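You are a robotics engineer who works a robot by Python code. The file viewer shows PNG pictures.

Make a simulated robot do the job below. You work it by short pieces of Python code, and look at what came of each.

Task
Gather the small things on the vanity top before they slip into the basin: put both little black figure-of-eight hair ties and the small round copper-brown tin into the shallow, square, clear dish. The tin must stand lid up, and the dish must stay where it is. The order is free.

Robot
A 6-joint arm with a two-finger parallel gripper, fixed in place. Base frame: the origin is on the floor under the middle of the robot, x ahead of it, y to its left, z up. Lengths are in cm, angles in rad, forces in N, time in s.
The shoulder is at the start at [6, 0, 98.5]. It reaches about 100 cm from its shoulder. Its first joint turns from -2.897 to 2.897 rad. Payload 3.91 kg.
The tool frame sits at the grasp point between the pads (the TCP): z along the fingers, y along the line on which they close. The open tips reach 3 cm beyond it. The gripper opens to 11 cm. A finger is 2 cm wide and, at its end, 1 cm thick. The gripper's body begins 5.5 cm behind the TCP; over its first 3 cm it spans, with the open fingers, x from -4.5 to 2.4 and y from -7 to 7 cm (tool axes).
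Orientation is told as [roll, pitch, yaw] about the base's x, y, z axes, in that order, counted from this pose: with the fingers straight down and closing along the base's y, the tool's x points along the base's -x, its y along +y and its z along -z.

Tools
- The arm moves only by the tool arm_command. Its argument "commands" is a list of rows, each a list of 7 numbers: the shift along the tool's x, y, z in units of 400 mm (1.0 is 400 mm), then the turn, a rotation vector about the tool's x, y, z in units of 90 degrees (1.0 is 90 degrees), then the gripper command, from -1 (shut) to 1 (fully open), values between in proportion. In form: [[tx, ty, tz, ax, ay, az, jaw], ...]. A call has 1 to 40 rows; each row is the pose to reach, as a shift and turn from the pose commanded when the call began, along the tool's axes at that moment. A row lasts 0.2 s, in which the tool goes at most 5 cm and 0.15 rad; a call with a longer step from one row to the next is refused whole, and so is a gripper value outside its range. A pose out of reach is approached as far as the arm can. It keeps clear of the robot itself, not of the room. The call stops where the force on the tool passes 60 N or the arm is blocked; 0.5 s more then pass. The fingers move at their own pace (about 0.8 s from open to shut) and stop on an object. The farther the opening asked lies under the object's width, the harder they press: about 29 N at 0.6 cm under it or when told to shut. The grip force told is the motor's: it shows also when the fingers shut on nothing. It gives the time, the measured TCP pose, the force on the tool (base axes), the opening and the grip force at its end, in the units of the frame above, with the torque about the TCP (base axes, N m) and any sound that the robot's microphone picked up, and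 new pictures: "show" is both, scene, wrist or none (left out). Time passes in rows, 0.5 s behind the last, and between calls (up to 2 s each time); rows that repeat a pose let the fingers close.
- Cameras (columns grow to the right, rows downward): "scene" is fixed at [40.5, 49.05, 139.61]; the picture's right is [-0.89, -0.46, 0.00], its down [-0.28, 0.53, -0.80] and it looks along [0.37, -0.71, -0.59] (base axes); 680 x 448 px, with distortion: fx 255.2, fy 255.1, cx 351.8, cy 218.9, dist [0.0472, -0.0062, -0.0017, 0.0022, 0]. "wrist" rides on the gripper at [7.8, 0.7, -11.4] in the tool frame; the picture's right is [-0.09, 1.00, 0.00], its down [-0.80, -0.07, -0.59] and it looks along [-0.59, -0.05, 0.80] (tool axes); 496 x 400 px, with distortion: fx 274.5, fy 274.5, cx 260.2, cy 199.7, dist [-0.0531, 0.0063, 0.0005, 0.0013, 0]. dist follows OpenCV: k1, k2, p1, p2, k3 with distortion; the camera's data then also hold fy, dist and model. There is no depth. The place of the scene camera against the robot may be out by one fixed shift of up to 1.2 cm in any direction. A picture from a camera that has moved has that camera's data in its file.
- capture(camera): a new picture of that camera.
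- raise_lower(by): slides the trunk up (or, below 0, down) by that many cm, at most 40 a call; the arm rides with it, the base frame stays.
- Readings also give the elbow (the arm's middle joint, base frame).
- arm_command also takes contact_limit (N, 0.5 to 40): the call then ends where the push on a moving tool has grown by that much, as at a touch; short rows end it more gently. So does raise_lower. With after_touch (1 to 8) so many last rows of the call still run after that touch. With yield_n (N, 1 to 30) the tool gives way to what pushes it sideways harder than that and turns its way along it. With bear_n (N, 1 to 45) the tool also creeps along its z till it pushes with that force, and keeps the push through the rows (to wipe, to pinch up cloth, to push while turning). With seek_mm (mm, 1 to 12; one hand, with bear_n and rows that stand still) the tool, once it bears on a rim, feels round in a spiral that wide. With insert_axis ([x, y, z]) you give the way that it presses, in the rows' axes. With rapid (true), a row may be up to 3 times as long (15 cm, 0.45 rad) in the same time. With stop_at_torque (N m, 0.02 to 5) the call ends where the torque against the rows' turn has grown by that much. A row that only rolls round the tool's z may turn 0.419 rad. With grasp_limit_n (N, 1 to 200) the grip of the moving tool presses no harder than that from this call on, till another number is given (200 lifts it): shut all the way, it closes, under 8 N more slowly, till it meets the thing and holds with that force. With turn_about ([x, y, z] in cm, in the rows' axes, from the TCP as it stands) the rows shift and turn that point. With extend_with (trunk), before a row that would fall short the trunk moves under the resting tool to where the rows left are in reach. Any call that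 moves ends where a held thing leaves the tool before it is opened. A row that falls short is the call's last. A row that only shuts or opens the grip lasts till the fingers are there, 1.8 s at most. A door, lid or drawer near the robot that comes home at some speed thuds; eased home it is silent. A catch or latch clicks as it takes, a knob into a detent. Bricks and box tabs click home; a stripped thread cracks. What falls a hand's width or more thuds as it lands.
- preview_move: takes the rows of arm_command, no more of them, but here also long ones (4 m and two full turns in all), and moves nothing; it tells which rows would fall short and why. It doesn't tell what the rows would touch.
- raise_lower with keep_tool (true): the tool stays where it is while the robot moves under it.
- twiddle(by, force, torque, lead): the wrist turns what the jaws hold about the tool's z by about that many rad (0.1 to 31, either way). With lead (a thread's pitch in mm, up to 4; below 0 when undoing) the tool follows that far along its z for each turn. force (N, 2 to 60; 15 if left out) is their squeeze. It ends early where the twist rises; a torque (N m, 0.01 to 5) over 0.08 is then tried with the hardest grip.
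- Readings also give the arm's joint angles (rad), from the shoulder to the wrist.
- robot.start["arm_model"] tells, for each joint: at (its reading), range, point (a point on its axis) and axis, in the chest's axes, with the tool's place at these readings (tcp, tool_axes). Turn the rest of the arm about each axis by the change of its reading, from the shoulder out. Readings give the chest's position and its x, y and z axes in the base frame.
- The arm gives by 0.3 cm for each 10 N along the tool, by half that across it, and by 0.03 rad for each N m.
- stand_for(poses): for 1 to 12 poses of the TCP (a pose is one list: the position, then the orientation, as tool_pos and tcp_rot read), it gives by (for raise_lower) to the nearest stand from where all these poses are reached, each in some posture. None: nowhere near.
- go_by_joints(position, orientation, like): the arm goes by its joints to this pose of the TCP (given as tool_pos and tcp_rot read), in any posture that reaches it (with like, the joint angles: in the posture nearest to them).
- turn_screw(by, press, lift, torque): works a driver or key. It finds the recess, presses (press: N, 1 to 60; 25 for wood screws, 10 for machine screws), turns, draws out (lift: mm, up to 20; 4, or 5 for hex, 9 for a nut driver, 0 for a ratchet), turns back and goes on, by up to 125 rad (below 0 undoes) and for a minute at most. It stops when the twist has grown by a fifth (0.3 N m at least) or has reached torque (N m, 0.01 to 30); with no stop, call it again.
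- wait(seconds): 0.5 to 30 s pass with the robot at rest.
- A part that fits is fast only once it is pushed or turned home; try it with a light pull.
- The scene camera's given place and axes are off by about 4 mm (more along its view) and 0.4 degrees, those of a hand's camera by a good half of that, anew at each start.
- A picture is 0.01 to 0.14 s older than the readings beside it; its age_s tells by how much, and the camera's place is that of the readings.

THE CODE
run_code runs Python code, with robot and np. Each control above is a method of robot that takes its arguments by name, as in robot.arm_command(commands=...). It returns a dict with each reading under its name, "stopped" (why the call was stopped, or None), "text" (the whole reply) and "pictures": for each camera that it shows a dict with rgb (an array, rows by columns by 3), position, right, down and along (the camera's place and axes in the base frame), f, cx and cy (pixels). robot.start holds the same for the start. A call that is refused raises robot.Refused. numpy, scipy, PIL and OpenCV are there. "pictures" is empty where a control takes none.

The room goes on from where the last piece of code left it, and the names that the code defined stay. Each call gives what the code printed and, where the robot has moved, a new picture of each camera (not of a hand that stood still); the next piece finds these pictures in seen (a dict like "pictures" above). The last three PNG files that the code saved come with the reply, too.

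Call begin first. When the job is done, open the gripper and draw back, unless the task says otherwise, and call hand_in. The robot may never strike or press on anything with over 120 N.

Request:
begin()

```text
The code runs in /workdir/runs/start0.
time: 0.0
tool_pos: [16.89, -48.97, 115.98]
tcp_rot: [0.001, 0.001, -0.001]
contact_force: [0.2, -0.2, 0.6]
wrist_torque: [0.02, 0.0, 0.03]
opening: 11.01
grip_force: 0.0
joint angles: [1.22, 0.431, 0.0, 1.087, 0.0, 1.621, -1.22]
elbow: [10.58, -12.59, 139.78]
trunk travel left (down, up): [-40.0, 14.0]
chest position: [-0.13, -0.1, 98.61]
chest axes: [[1.0, 0.0004, 0.0001], [-0.0004, 1.0, 0.0015], [-0.0001, -0.0015, 1.0]]
at 0 s; pictures: scene, wrist
```

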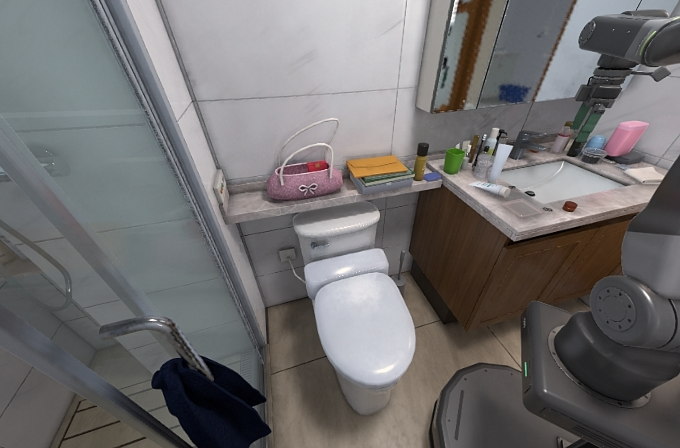

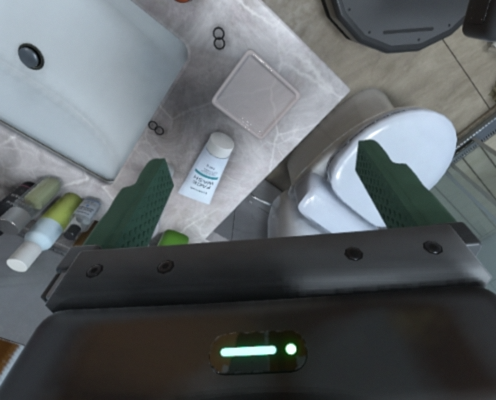

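```python
from PIL import Image
import cv2
s=robot.start
for k,v in s.items():
    if k!='pictures': print(k,v)
for c,p in s['pictures'].items():
    print(c,{k:v for k,v in p.items() if k!='rgb'})
im=Image.fromarray(s['pictures']['scene']['rgb']).crop((420,90,680,260)).resize((1300,850),Image.BICUBIC); im.save('a.png')
Image.fromarray(s['pictures']['wrist']['rgb']).resize((1240,1000),Image.BICUBIC).save('b.png')
```

```text
stopped None
text time: 0.0
tool_pos: [16.89, -48.97, 115.98]
tcp_rot: [0.001, 0.001, -0.001]
contact_force: [0.2, -0.2, 0.6]
wrist_torque: [0.02, 0.0, 0.03]
opening: 11.01
grip_force: 0.0
joint angles: [1.22, 0.431, 0.0, 1.087, 0.0, 1.621, -1.22]
elbow: [10.58, -12.59, 139.78]
trunk travel left (down, up): [-40.0, 14.0]
chest position: [-0.13, -0.1, 98.61]
chest axes: [[1.0, 0.0004, 0.0001], [-0.0004, 1.0, 0.0015], [-0.0001, -0.0015, 1.0]]
time 0.0
tool_pos [16.89, -48.97, 115.98]
tcp_rot [0.001, 0.001, -0.001]
contact_force [0.2, -0.2, 0.6]
wrist_torque [0.02, 0.0, 0.03]
opening 11.01
grip_force 0.0
joint angles [1.22, 0.431, 0.0, 1.087, 0.0, 1.621, -1.22]
elbow [10.58, -12.59, 139.78]
trunk travel left (down, up) [-40.0, 14.0]
chest position [-0.13, -0.1, 98.61]
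chest axes [[1.0, 0.0004, 0.0001], [-0.0004, 1.0, 0.0015], [-0.0001, -0.0015, 1.0]]
arm_model {'at': [1.21981, 0.43075, 0.0, 1.08804, -0.00017, 1.62228, -1.22033], 'range': [[-2.86234, 2.86234], [-1.46608, 2.05949], [0.0, 0.0], [0.03491, 2.6529], [-2.86234, 2.86234], [-2.00713, 2.00713], [-3.00197, 3.00197]], 'point': [[6.01, 0.12, -17.99], [6.01, 0.15, 0.01], [7.86, -4.89, 11.74], [10.62, -12.39, 41.19], [14.67, -23.44, 36.81], [16.96, -48.63, 38.12], [16.96, -48.65, 31.12]], 'axis': [[-0.0001, -0.0015, -1.0], [0.939, 0.3438, -0.0006], [0.0, 0.0, 0.0], [0.939, 0.3438, -0.0006], [0.3433, -0.9377, 0.0532], [0.9391, 0.3438, -0.0008], [-0.0001, -0.0019, -1.0]], 'slides': [False, False, False, False, False, False, False], 'tcp': [16.96, -48.67, 17.62], 'tool_axes': [[-1.0, -0.0004, 0.0001], [-0.0004, 1.0, -0.0019], [-0.0001, -0.0019, -1.0]]}
scene {'position': array([ 40.5 ,  49.05, 139.61]), 'right': array([-0.8864, -0.463 ,  0.    ]), 'down': array([-0.275 ,  0.5265, -0.8045]), 'along': array([ 0.3725, -0.7131, -0.594 ]), 'f': 255.2, 'cx': 351.8, 'cy': 218.9, 'fy': 255.1, 'dist': array([ 0.0472, -0.0062, -0.0017,  0.0022,  0.    ]), 'model': 'radial', 'age_s': 0.098}
wrist {'position': array([  9.19, -48.37, 127.42]), 'right': array([8.89e-02, 9.96e-01, 7.00e-04]), 'down': array([ 0.8013, -0.072 ,  0.594 ]), 'along': array([ 0.5917, -0.0522, -0.8045]), 'f': 274.5, 'cx': 260.2, 'cy': 199.7, 'fy': 274.5, 'dist': array([-0.0531,  0.0063,  0.0005,  0.0013,  0.    ]), 'model': 'radial', 'age_s': 0.043}
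at 0 s; pictures: a.png, b.png
```

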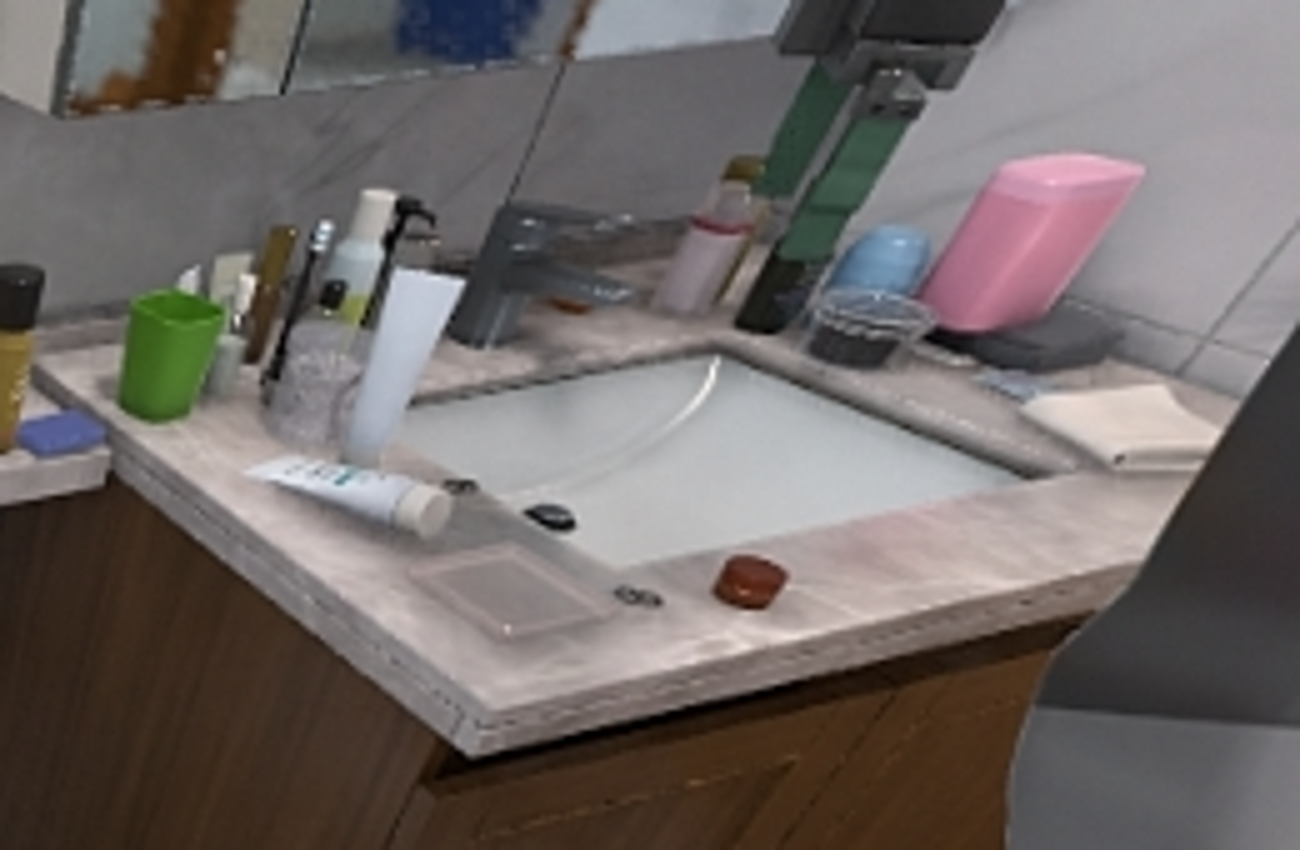

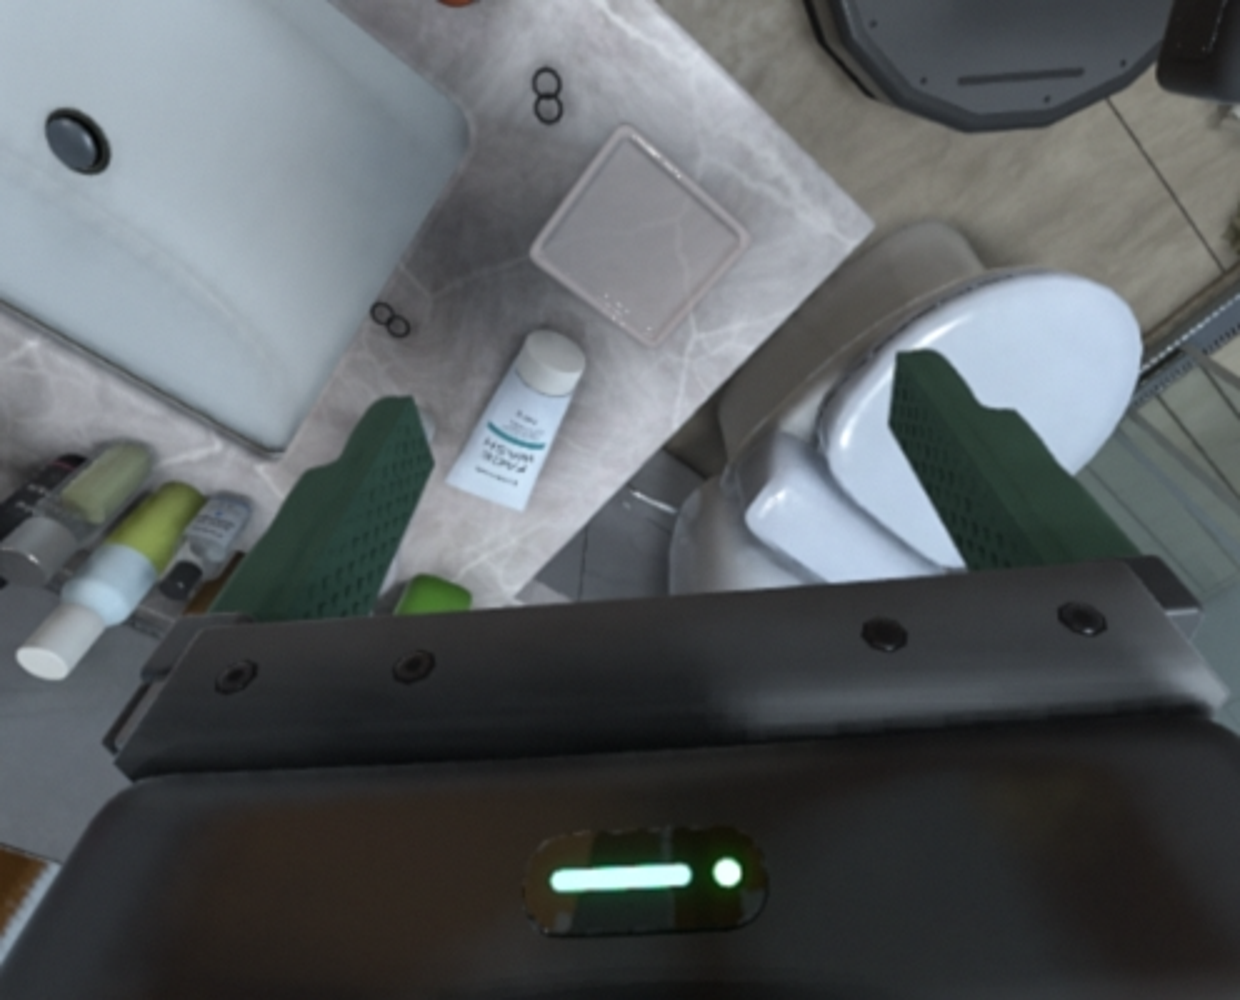

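```python
from scipy.spatial.transform import Rotation as Rot
def ray(p,uv):
    K=np.array([[p['f'],0,p['cx']],[0,p['fy'],p['cy']],[0,0,1]])
    n=cv2.undistortPoints(np.array([[uv]],float),K,np.array(p['dist'],float))[0,0]
    d=n[0]*np.array(p['right'])+n[1]*np.array(p['down'])+np.array(p['along'])
    return np.array(p['position'],float),d/np.linalg.norm(d)
def tri(obs):
    A=np.zeros((3,3));b=np.zeros(3);rs=[ray(p,uv) for p,uv in obs]
    for o,d in rs:
        M=np.eye(3)-np.outer(d,d);A+=M;b+=M@o
    X=np.linalg.solve(A,b)
    return X.round(2),[round(float(np.linalg.norm(np.cross(X-o,d))),2) for o,d in rs]
def onz(p,uv,z):
    o,d=ray(p,uv);return o+d*(z-o[2])/d[2]
def proj(p,X):
    X=np.atleast_2d(np.array(X,float))-p['position']
    c=np.stack([X@p['right'],X@p['down'],X@p['along']],1)
    K=np.array([[p['f'],0,p['cx']],[0,p['fy'],p['cy']],[0,0,1]])
    return cv2.projectPoints(c,np.zeros(3),np.zeros(3),K,np.array(p['dist'],float))[0][:,0]
S0=s['pictures']['scene'];W0=s['pictures']['wrist']
sc=lambda u,v:(420+u/5-.5,90+v/5-.5)
wr=lambda u,v:(u/2.5-.5,v/2.5-.5)
for n,a,b in [('tieA',(637,597),(547,96)),('tieB',(460,486),(390,320)),('corner',(478,712),(873,225)),('drain',(550,516),(77,141)),('dishc',(505,632),(748,240)),('tubecap',(425,510),(553,362))]:
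    print(n,tri([(S0,sc(*a)),(W0,wr(*b))]))
```

```text
tieA (array([ 13.29, -54.57,  85.14]), [0.66, 0.66])
tieB (array([ 24.98, -67.1 ,  85.05]), [0.67, 0.67])
corner (array([ 22.39, -36.05,  83.93]), [0.97, 0.97])
drain (array([ 13.27, -92.66,  71.82]), [0.76, 0.76])
dishc (array([ 21.82, -43.89,  85.9 ]), [0.67, 0.67])
tubecap (array([ 27.88, -56.48,  87.48]), [0.68, 0.68])
at 0 s; pictures: none, as the robot has not moved
```

```python
R0=np.diag([-1.,1,-1])
def Rm(rpy): return Rot.from_euler('xyz',rpy).as_matrix()@R0
st={'p':np.array(s['tool_pos']),'R':Rm([0,0,0]),'jaw':1.0}
def rows_to(p,rpy=None,jaw=None,step=3.0,astep=0.12,hold=0,R=None):
    p=np.array(p,float)
    if R is None: R=st['R'] if rpy is None else Rm(rpy)
    jaw=st['jaw'] if jaw is None else jaw
    d=st['R'].T@(p-st['p']); rv=Rot.from_matrix(st['R'].T@R).as_rotvec()
    n=max(1,int(np.ceil(np.linalg.norm(d)/step)),int(np.ceil(np.linalg.norm(rv)/astep)))
    rows=[[*(d*k/n/40),*(rv*k/n/(np.pi/2)),jaw] for k in range(1,n+1)]
    rows+= [rows[-1]]*hold
    return [[float(x) for x in r] for r in rows],p,R,jaw
def brief(r):
    print({k:r.get(k) for k in ['stopped','tool_pos','tcp_rot','contact_force','opening','grip_force']}, [l for l in r['text'].split('\n') if any(w in l.lower() for w in ['sound','short','heard','touch'])])
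def mv(p,rpy=None,jaw=None,step=3.0,astep=0.12,hold=0,R=None,quiet=False,**kw):
    rows,p,R,jaw=rows_to(p,rpy,jaw,step,astep,hold,R)
    r=robot.arm_command(commands=rows,**kw)
    st['jaw']=jaw
    if r['stopped']:
        st['p']=np.array(r['tool_pos']);st['R']=Rm(r['tcp_rot'])
    else:
        st['p']=p;st['R']=R
    if not quiet: brief(r)
    return r
def J(op): return op/11*2-1
def snap():
    return robot.capture(camera='wrist')['pictures']['wrist']
def show(p,name,box=None,k=2.5):
    im=Image.fromarray(p['rgb'])
    if box: im=im.crop(box)
    im.resize((int(im.width*k),int(im.height*k)),Image.BICUBIC).save(name)
print('tin',onz(S0,sc(750,580),86.5), onz(S0,sc(637,597),85))
for n,b in [('corner',(873,225)),('front',(655,0)),('side',(515,595)),('basin',(470,130)),('basin2',(280,455))]: print(n,onz(W0,wr(*b),85))
rows,*_=rows_to([4,-52,106])
print(robot.preview_move(commands=rows)['text'])
r=mv([4,-52,106],hold=2)
W1=snap();show(W1,'a.png')
```

```text
tin [  7.477469   -58.40890236  86.5       ] [ 13.81117223 -55.18535778  85.        ]
corner [ 21.13246104 -36.11227614  85.        ]
front [  8.8561968 -48.1669052  85.       ]
side [ 49.38199137 -63.71568732  85.        ]
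basin [ 13.90512882 -58.94641573  85.        ]
basin2 [ 33.71002751 -78.32723701  85.        ]
every row is in reach
{'stopped': None, 'tool_pos': [4.02, -51.94, 106.12], 'tcp_rot': [0.001, 0.001, -0.001], 'contact_force': [-1.2, -0.6, -0.4], 'opening': 11.01, 'grip_force': 0.1} []
at 2 s; pictures: scene, wrist, a.png
```

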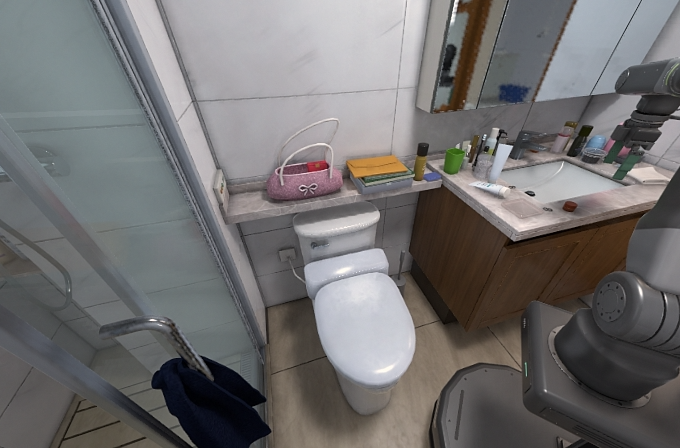

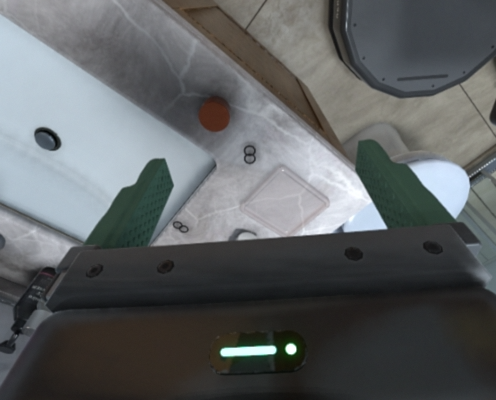

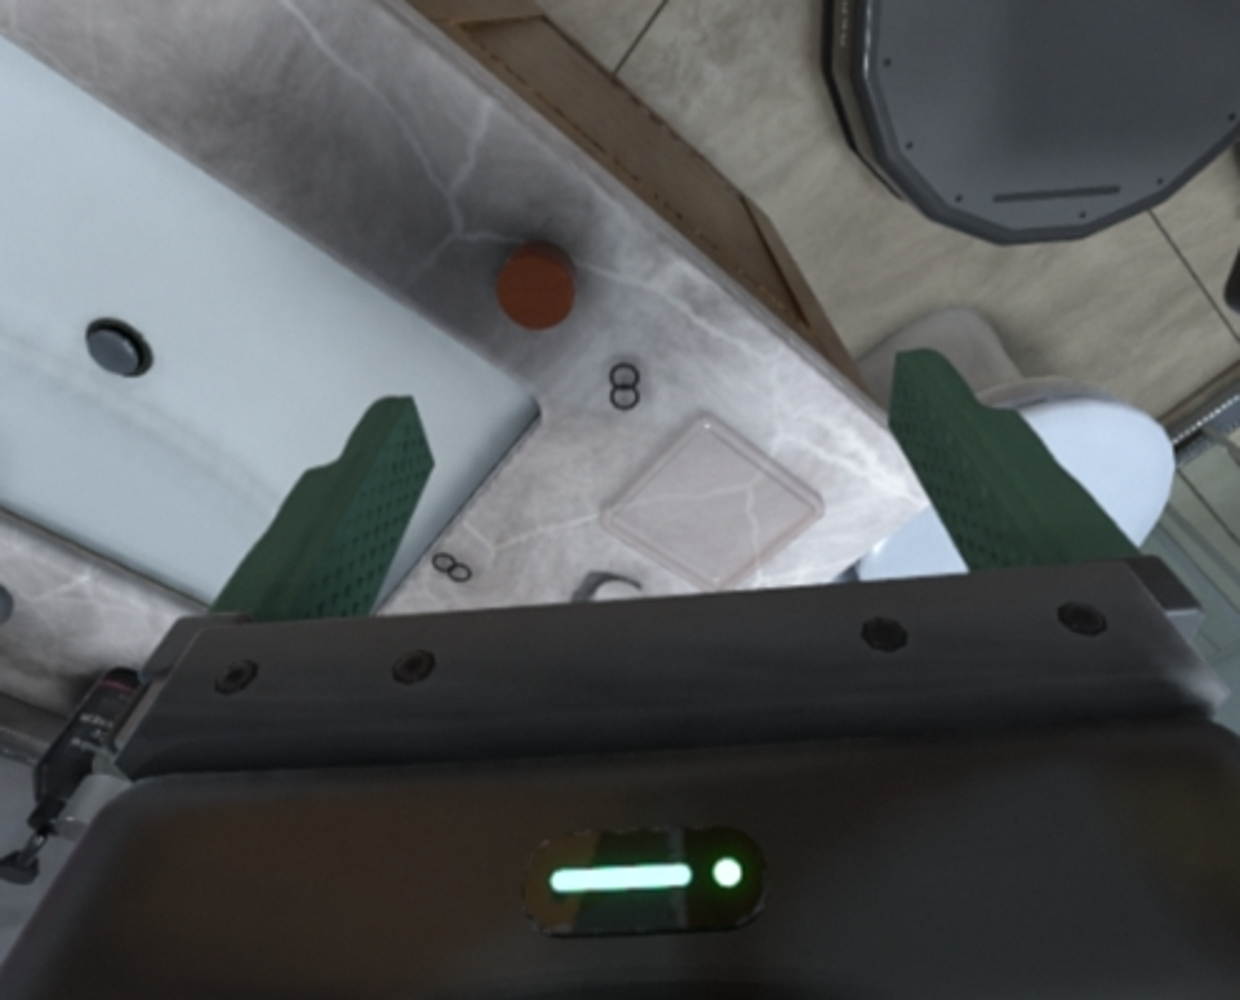

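```python
for n,a,b in [('tieA',(624.5,386),(547,96)),('tieB',(452,567),(390,320)),('drain',(113,348),(72,141)),('dishR',(824,507),(748,240)),('dishT',(705,412),(624,125)),('dishL',(602,515),(531,252))]:
    print(n,tri([(W1,wr(*a)),(W0,wr(*b))]))
print(onz(W1,wr(535,291),87))
r=mv([9,-56,96],hold=2)
W2=snap();show(W2,'a.png')
```

```text
tieA (array([ 12.61, -54.16,  85.5 ]), [0.15, 0.15])
tieB (array([ 24.12, -66.38,  85.56]), [0.15, 0.15])
drain (array([ 12.52, -92.05,  72.38]), [0.12, 0.12])
dishR (array([ 21.08, -43.52,  85.99]), [0.19, 0.19])
dishT (array([ 14.35, -50.13,  85.8 ]), [0.21, 0.21])
dishL (array([ 20.69, -56.43,  85.79]), [0.21, 0.21])
[  6.6804917  -57.41115674  87.        ]
{'stopped': None, 'tool_pos': [9.2, -55.96, 96.16], 'tcp_rot': [0.001, 0.001, 0.001], 'contact_force': [0.6, 0.2, -0.4], 'opening': 11.01, 'grip_force': 0.0} []
at 4 s; pictures: scene, wrist, a.png
```

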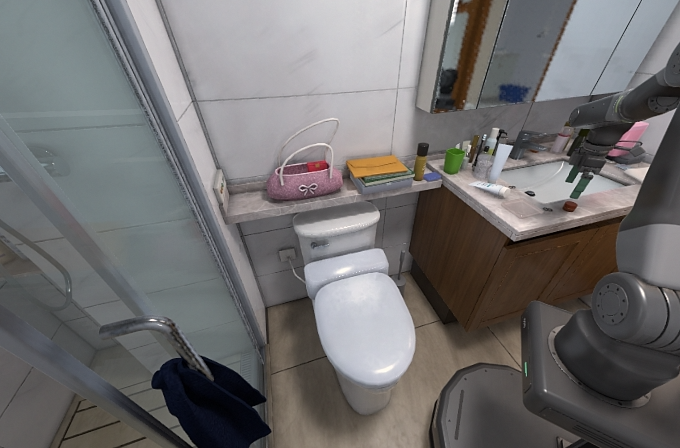

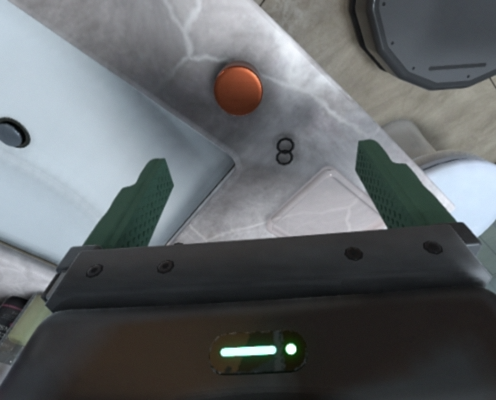

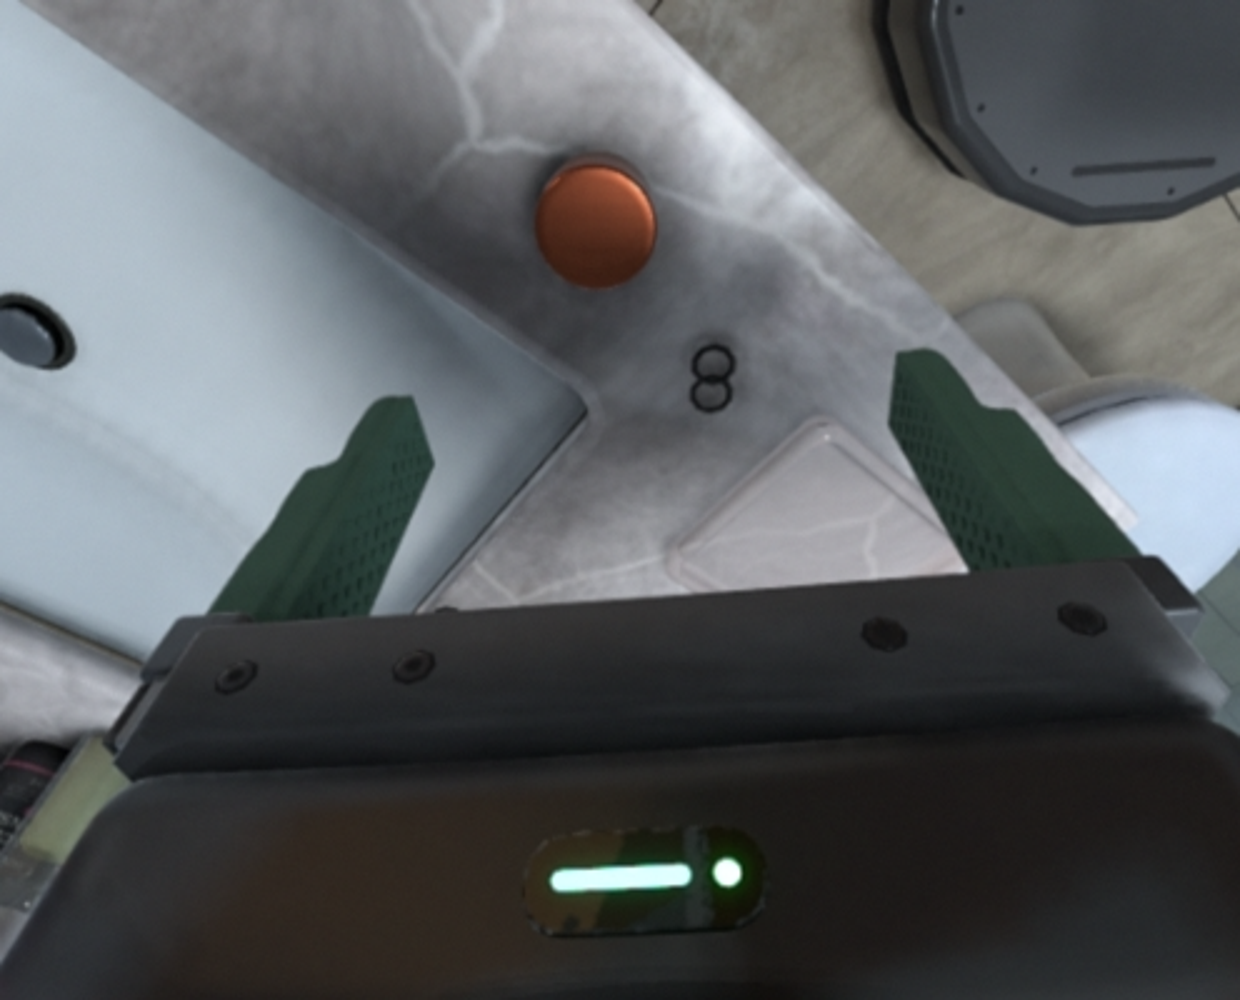

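```python
print('tieA',tri([(W1,wr(624.5,386)),(W0,wr(547,96)),(W2,wr(712.5,378.5))]),tri([(W1,wr(624.5,386)),(W2,wr(712.5,378.5))]))
print('tin',tri([(W1,wr(535,291)),(W2,wr(595.5,227))]))
for uv in [(536,227),(656,227),(596,166),(596,288)]: print(onz(W2,wr(*uv),87).round(2))
for uv in [(714,344),(710,412),(691,364),(736,362)]: print(onz(W2,wr(*uv),85.3).round(2))
r=mv(st['p'],jaw=J(2.5),hold=5)
Wa=snap();show(Wa,'a.png',(180,100,360,260),6)
r=mv(st['p'],jaw=-1,hold=5)
Wb=snap();show(Wb,'b.png',(180,100,360,260),6)
P=np.array(r['tool_pos'])
print(proj(Wb,[P+[-1,0,-3],P+[0,0,-3],P+[1,0,-3]]))
print(proj(W2,[P+[-1,-5.5,-3],P+[1,-5.5,-3],P+[-1,5.5,-3],P+[1,5.5,-3]]), [wr(*x) for x in [(412,397),(434,462),(896,353),(889,422)]])
```

```text
tieA (array([ 12.57, -54.11,  85.55]), [0.1, 0.2, 0.1]) (array([ 12.58, -54.01,  85.45]), [0.02, 0.02])
tin (array([  6.37, -57.23,  87.93]), [0.0, 0.0])
[  6.44 -59.05  87.  ]
[  6.76 -55.56  87.  ]
[  4.95 -57.09  87.  ]
[  8.4  -57.54  87.  ]
[ 11.32 -53.9   85.3 ]
[ 14.   -54.14  85.3 ]
[ 12.   -54.74  85.3 ]
[ 12.07 -53.15  85.3 ]
{'stopped': None, 'tool_pos': [9.15, -55.96, 96.18], 'tcp_rot': [0.006, -0.002, 0.0], 'contact_force': [0.0, 0.7, 0.1], 'opening': 2.45, 'grip_force': 0.1} []
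{'stopped': None, 'tool_pos': [9.19, -55.99, 96.12], 'tcp_rot': [-0.001, -0.007, 0.002], 'contact_force': [1.1, 0.0, 0.4], 'opening': 0.01, 'grip_force': 23.3} []
[[258.43488284 144.89965605]
 [259.96321348 160.29785495]
 [261.38803747 174.64438807]]
[[164.56572107 152.85044782]
 [173.6445511  181.32144741]
 [353.65533956 137.30074585]
 [350.08197836 167.80004343]] [(164.3, 158.3), (173.1, 184.3), (357.9, 140.7), (355.1, 168.3)]
at 8 s; pictures: scene, wrist, a.png, b.png
```

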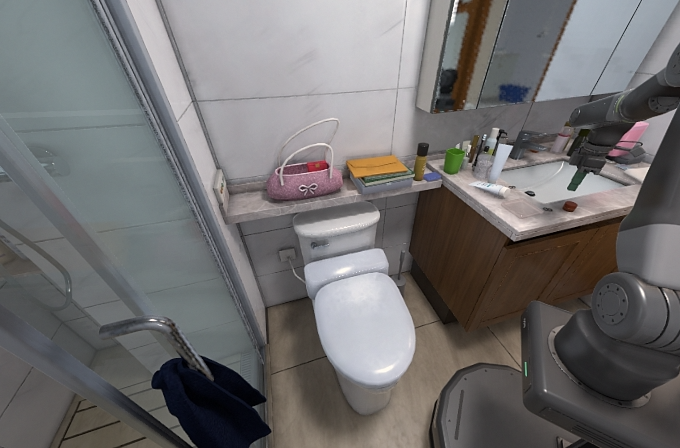

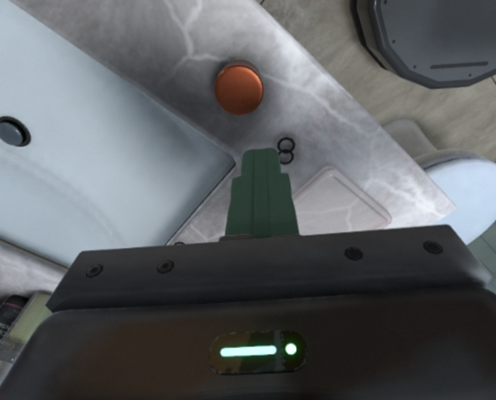

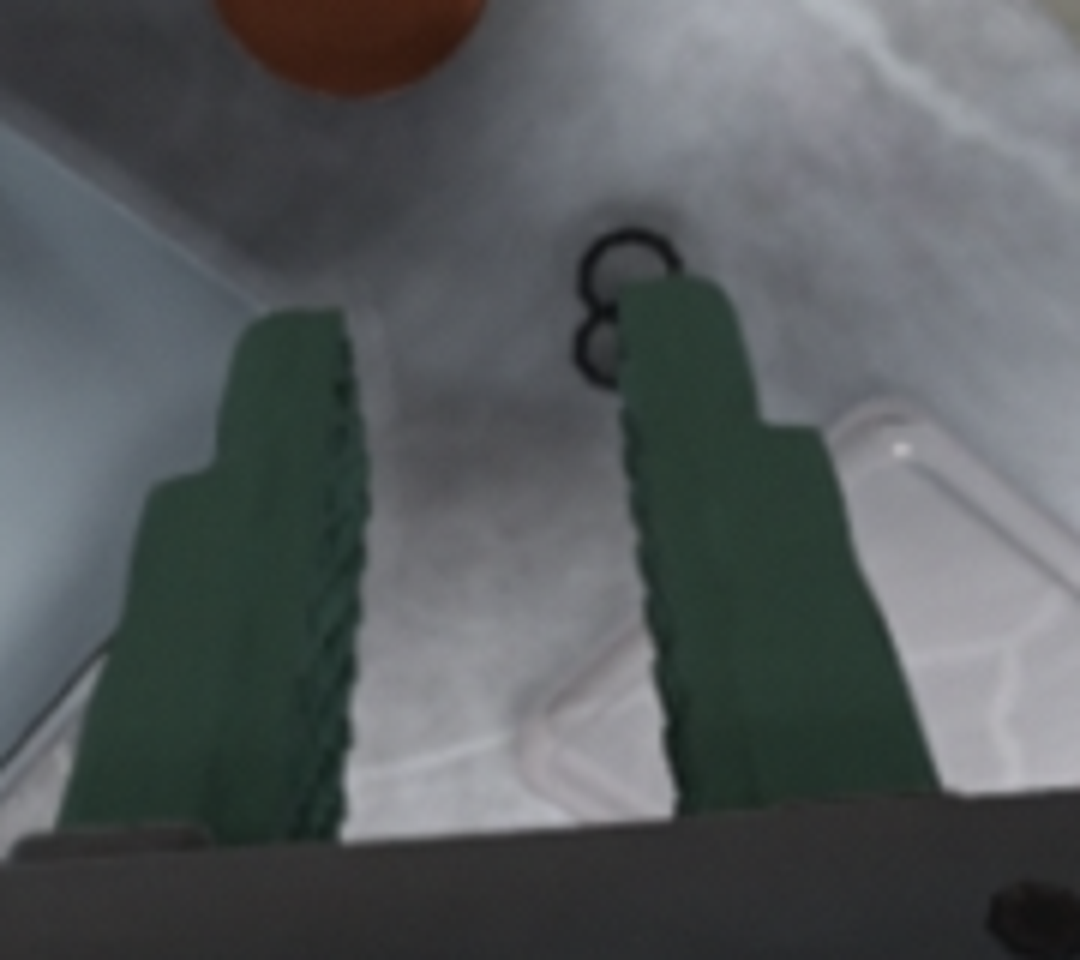

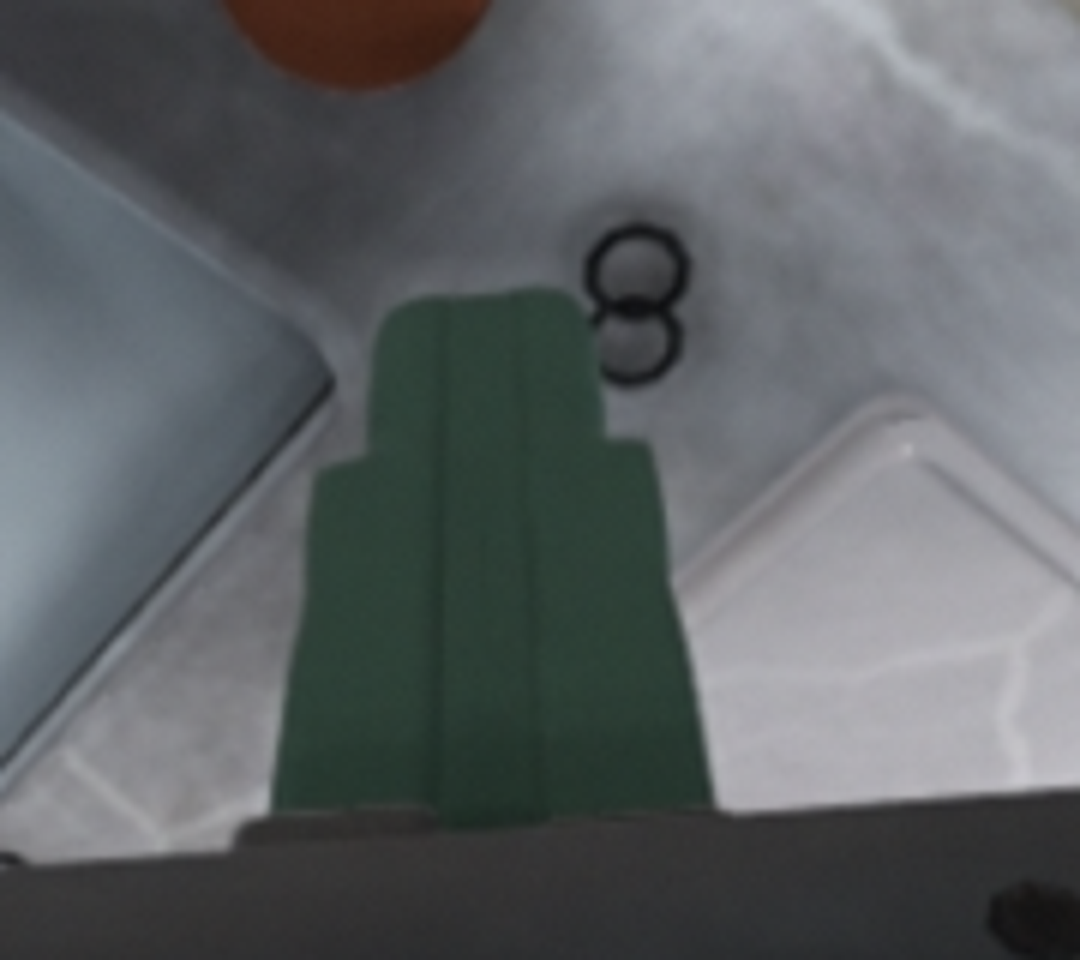

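```python
r=mv([9.3,-52.3,90.5],hold=1)
r=mv([9.3,-52.3,87.0],step=0.15,contact_limit=3)
print(r['text'])
Wt=snap();show(Wt,'a.png',(130,60,400,260),4)
r=robot.wait(seconds=0.6);brief(r)
```

```text
{'stopped': None, 'tool_pos': [9.33, -52.15, 90.57], 'tcp_rot': [-0.001, -0.007, 0.001], 'contact_force': [0.7, 0.2, -0.2], 'opening': 0.01, 'grip_force': 22.7} []
{'stopped': "stopped in row 21: the force on the tool changed by as much as was asked; the commanded pose now lies on the row's line, as far along as the tool got", 'tool_pos': [9.41, -52.15, 87.9], 'tcp_rot': [-0.001, -0.007, 0.001], 'contact_force': [-0.6, -1.0, 1.0], 'opening': 0.01, 'grip_force': 22.5} []
time: 13.7
tool_pos: [9.41, -52.15, 87.9]
tcp_rot: [-0.001, -0.007, 0.001]
contact_force: [-0.6, -1.0, 1.0]
wrist_torque: [-0.01, 0.0, -0.01]
opening: 0.01
grip_force: 22.5
joint angles: [1.382, 0.742, 0.0, 1.452, 0.005, 0.944, -1.386]
elbow: [10.51, -24.94, 133.58]
joints allow a turn about the tool's z of: [4.363, -1.571]
trunk travel left (down, up): [-40.0, 14.0]
chest position: [-0.15, -0.13, 98.61]
chest axes: [[1.0, -0.0001, 0.0003], [0.0001, 1.0, 0.0019], [-0.0003, -0.0019, 1.0]]
stopped in row 21: the force on the tool changed by as much as was asked; the commanded pose now lies on the row's line, as far along as the tool got
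{'stopped': None, 'tool_pos': [9.42, -52.14, 87.9], 'tcp_rot': [-0.001, -0.007, 0.002], 'contact_force': [-0.2, -0.7, 1.3], 'opening': 0.01, 'grip_force': 22.8} []
at 14 s; pictures: scene, wrist, a.png
```

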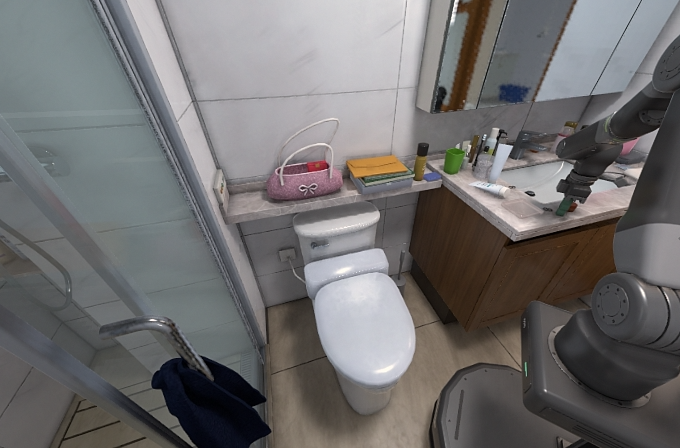

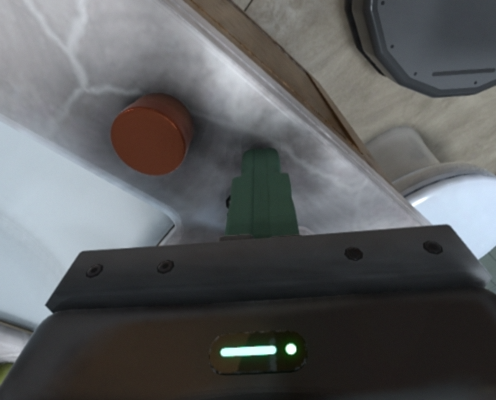

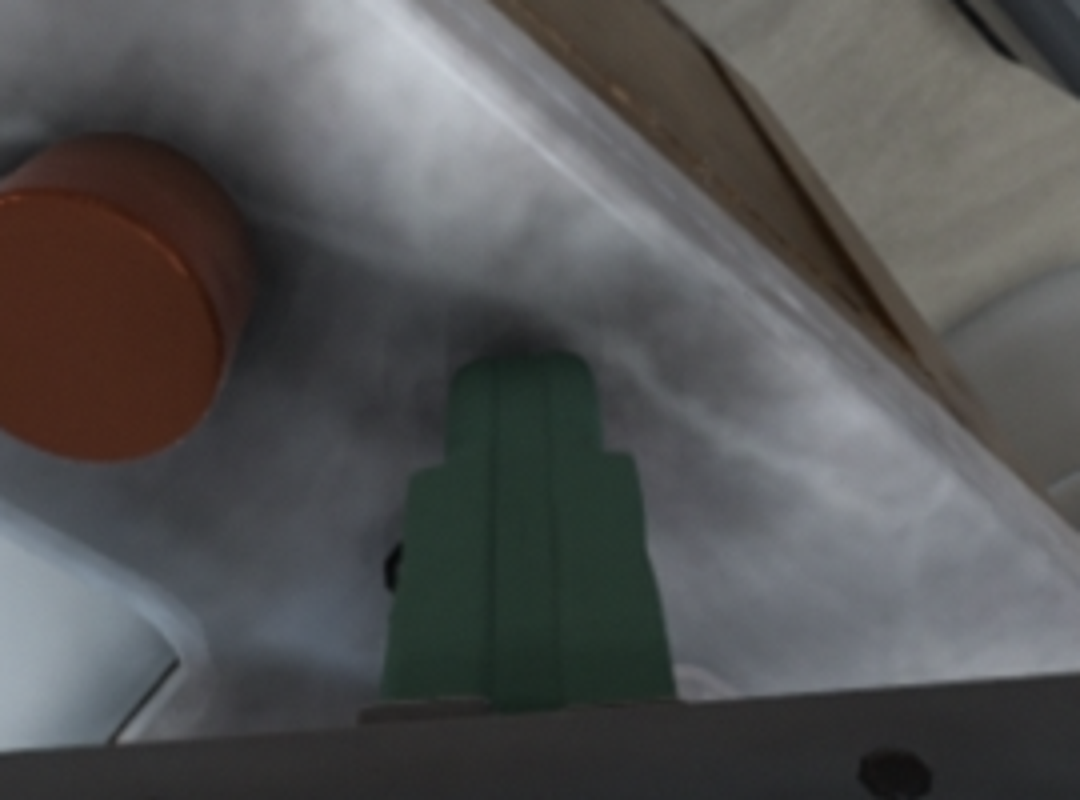

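```python
r=mv([9.4,-52.2,91.5],rpy=[0,0,0])
r=mv([12.5,-54.05,90.5],rpy=[0,0,-0.08],jaw=J(3.0),step=1.5,hold=5)
W3=snap();show(W3,'a.png',(180,100,360,260),6)
```

```text
{'stopped': None, 'tool_pos': [9.36, -52.25, 91.51], 'tcp_rot': [0.004, 0.008, 0.002], 'contact_force': [0.2, 0.5, 0.2], 'opening': 0.01, 'grip_force': 22.4} []
{'stopped': None, 'tool_pos': [12.53, -54.01, 90.42], 'tcp_rot': [0.003, 0.005, -0.082], 'contact_force': [-0.1, -0.7, -0.9], 'opening': 3.01, 'grip_force': 0.1} []
at 17 s; pictures: scene, wrist, a.png
```

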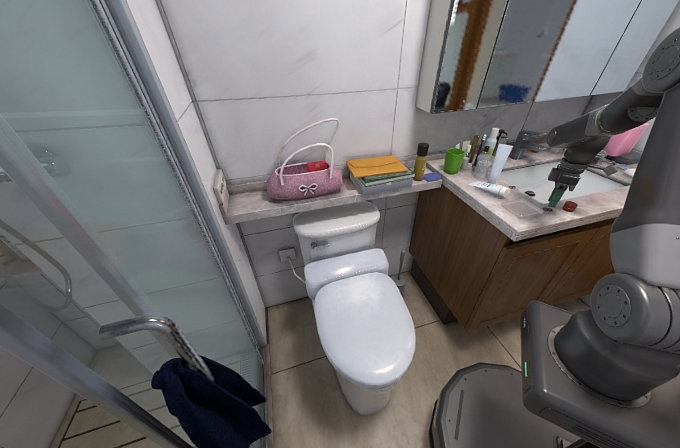

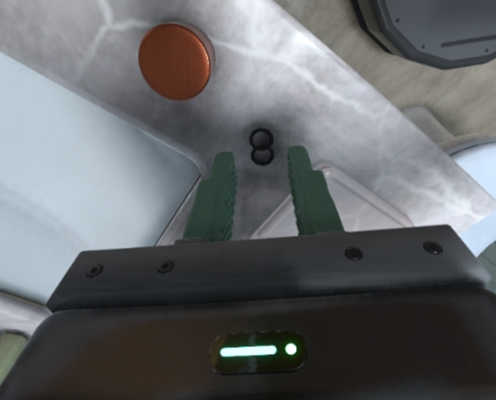

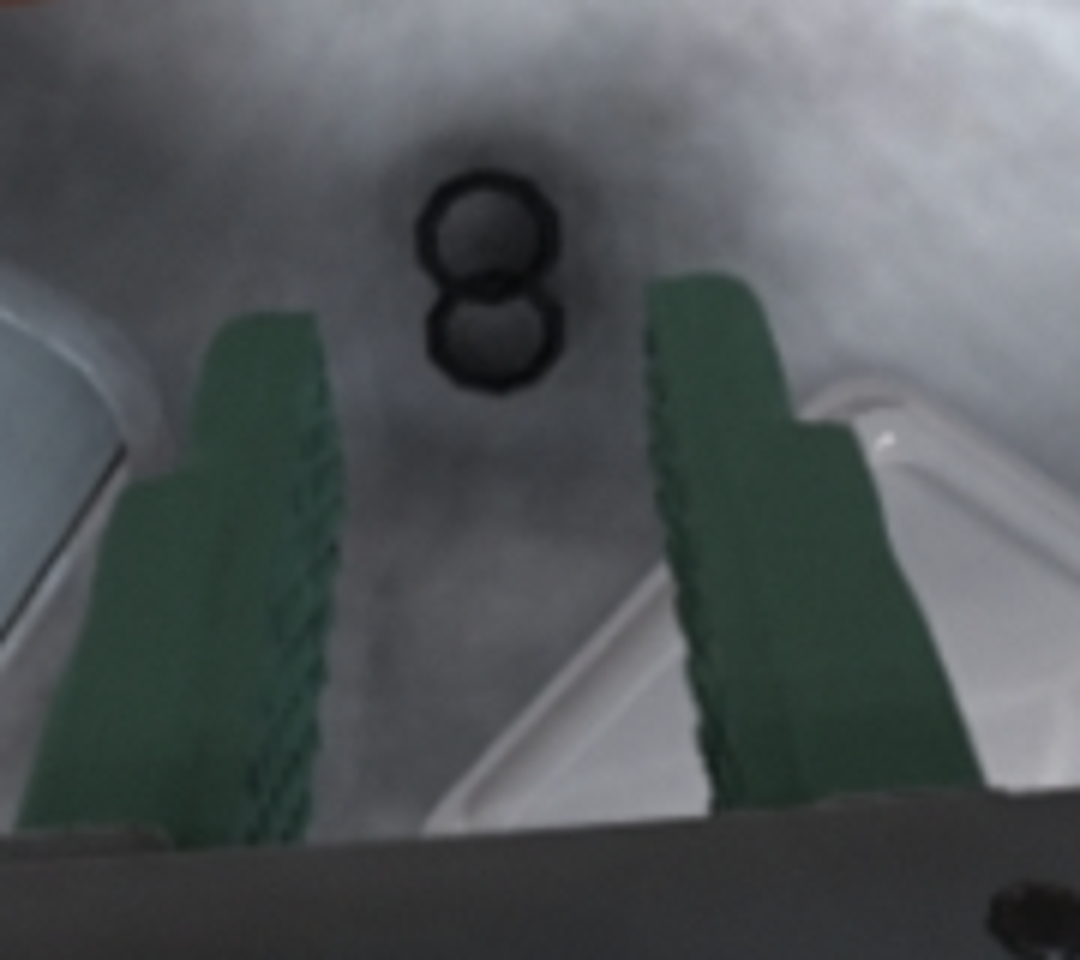

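```python
z6=lambda u,v:(180+u/6-.5,100+v/6-.5)
for uv in [(488,234),(495,336),(416,236),(560,234),(488,170),(497,394)]: print(onz(W3,z6(*uv),85.25).round(2))
r=mv([12.6,-53.98,88.8],step=0.6,hold=1)
r=mv([12.6,-53.98,87.4],step=0.08,contact_limit=2.5)
W4=snap();show(W4,'a.png',(180,100,360,260),6)
r=robot.wait(seconds=0.6);brief(r)
```

```text
[ 12.12 -54.05  85.25]
[ 13.35 -54.18  85.25]
[ 12.01 -54.82  85.25]
[ 12.25 -53.28  85.25]
[ 11.4  -53.93  85.25]
[ 14.08 -54.28  85.25]
{'stopped': None, 'tool_pos': [12.46, -54.09, 88.84], 'tcp_rot': [0.003, 0.005, -0.082], 'contact_force': [0.0, -0.2, -0.6], 'opening': 3.01, 'grip_force': 0.1} []
{'stopped': "stopped in row 13: the force on the tool changed by as much as was asked; the commanded pose now lies on the row's line, as far along as the tool got", 'tool_pos': [12.57, -54.09, 87.91], 'tcp_rot': [0.004, 0.008, -0.082], 'contact_force': [-0.6, 0.9, 1.1], 'opening': 3.0, 'grip_force': 0.0} []
{'stopped': None, 'tool_pos': [12.58, -54.09, 87.91], 'tcp_rot': [0.004, 0.008, -0.082], 'contact_force': [-1.0, 0.8, 1.2], 'opening': 3.0, 'grip_force': 0.0} []
at 22 s; pictures: scene, wrist, a.png
```

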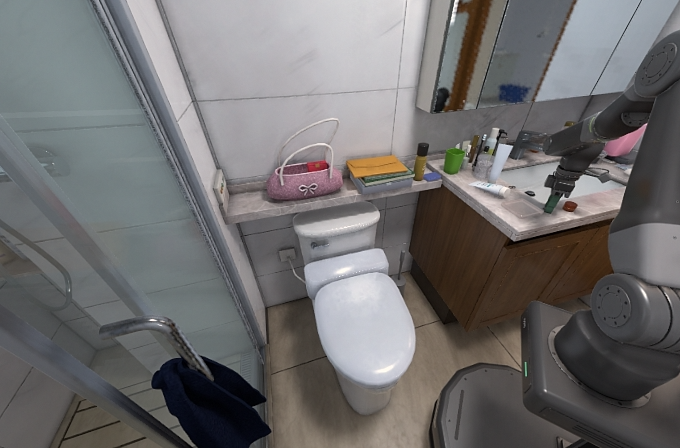

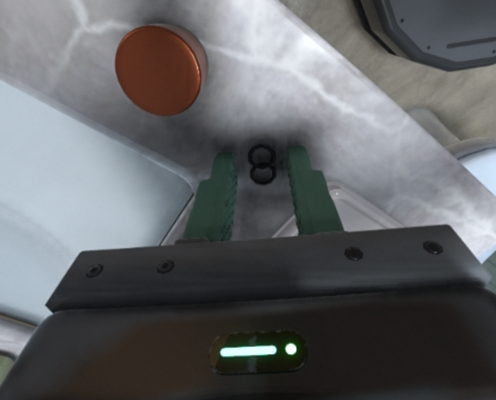

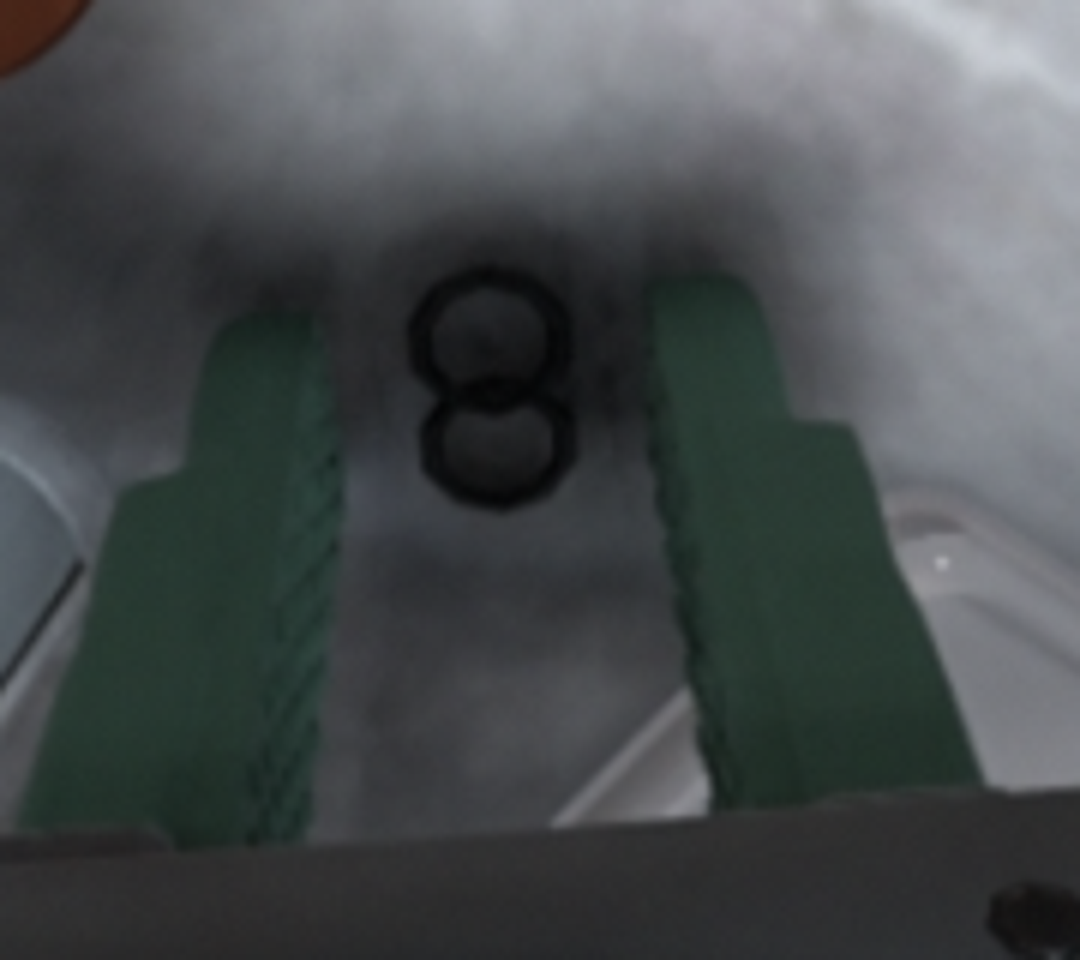

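```python
r=mv(st['p']+[0,0,0.02],jaw=-1,hold=8,grasp_limit_n=6)
print(r['text'])
W5=snap();show(W5,'a.png',(180,100,360,260),6)
```

```text
{'stopped': None, 'tool_pos': [12.52, -54.01, 87.94], 'tcp_rot': [0.004, 0.005, -0.082], 'contact_force': [0.3, 0.0, 1.4], 'opening': 1.55, 'grip_force': 8.1} []
time: 24.7
tool_pos: [12.52, -54.01, 87.94]
tcp_rot: [0.004, 0.005, -0.082]
contact_force: [0.3, 0.0, 1.4]
mean force: [-0.39, -0.55, 1.95]
wrist_torque: [0.0, 0.03, 0.0]
opening: 1.55
grip_force: 8.1
joint angles: [1.326, 0.778, 0.0, 1.377, -0.005, 0.988, -1.241]
elbow: [12.47, -25.71, 132.76]
joints allow a turn about the tool's z of: [4.189, -1.745]
trunk travel left (down, up): [-40.0, 14.0]
chest position: [-0.14, -0.13, 98.61]
chest axes: [[1.0, 0.0, 0.0002], [0.0, 1.0, 0.0019], [-0.0002, -0.0019, 1.0]]
at 25 s; pictures: scene, wrist, a.png
```

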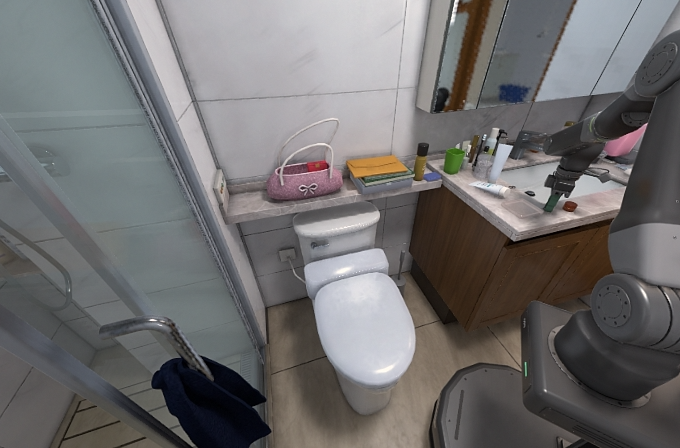

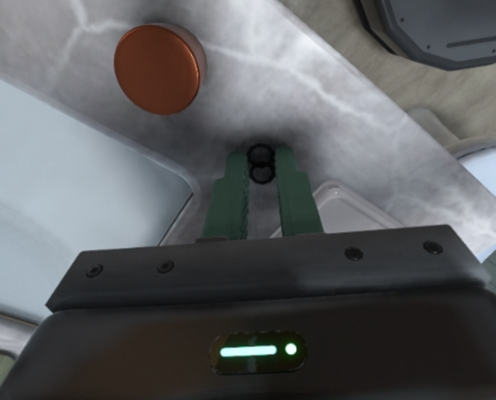

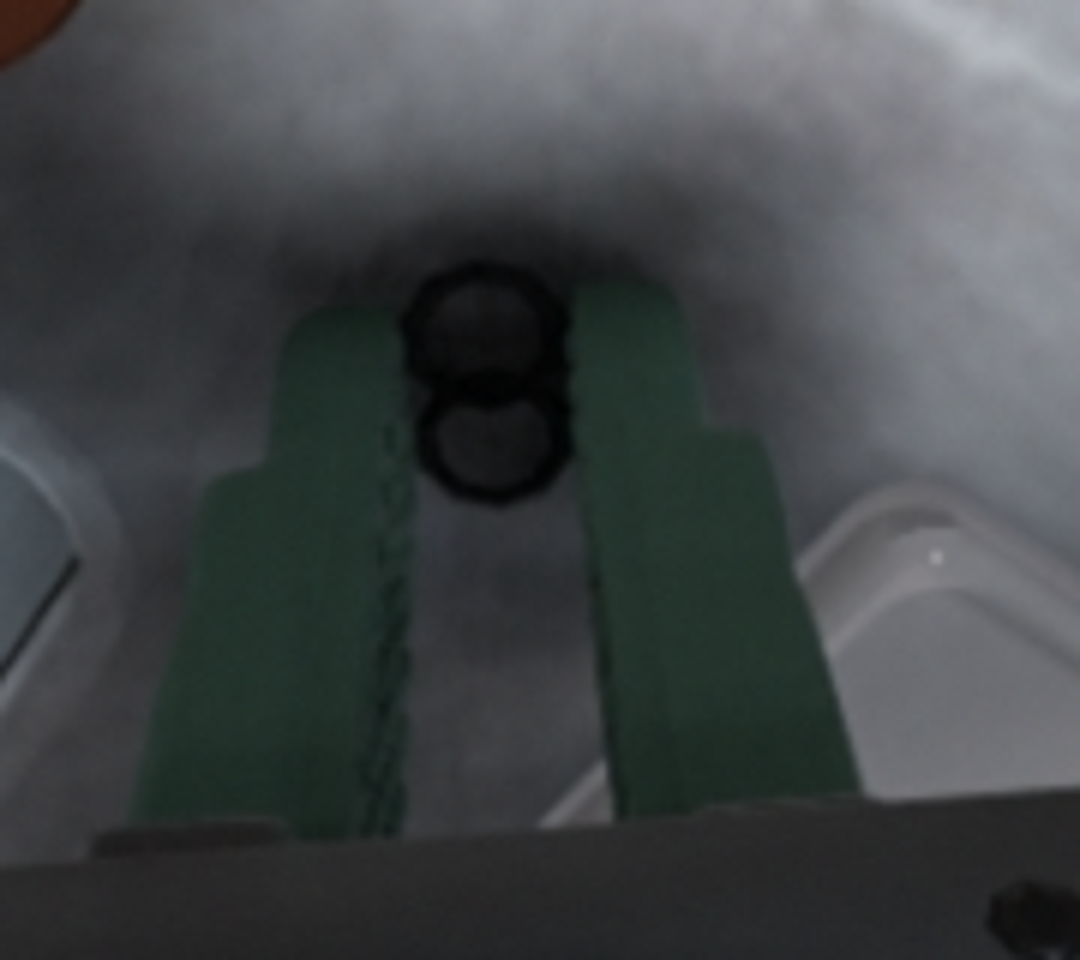

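```python
r=mv([12.55,-54.05,91.5],step=0.5,hold=1)
W6=snap();show(W6,'a.png',(180,100,360,260),6)
if r['opening']>1.2:
    r=mv([21,-50,94],step=1.2,hold=2)
    W7=snap();show(W7,'b.png',(130,40,400,260),4)
```

```text
{'stopped': None, 'tool_pos': [12.53, -53.86, 91.45], 'tcp_rot': [0.004, 0.003, -0.084], 'contact_force': [0.1, 0.2, 0.2], 'opening': 1.55, 'grip_force': 7.8} []
{'stopped': None, 'tool_pos': [20.99, -49.9, 94.17], 'tcp_rot': [0.004, 0.005, -0.082], 'contact_force': [0.3, -0.5, -0.4], 'opening': 1.55, 'grip_force': 7.7} []
at 30 s; pictures: scene, wrist, a.png, b.png
```

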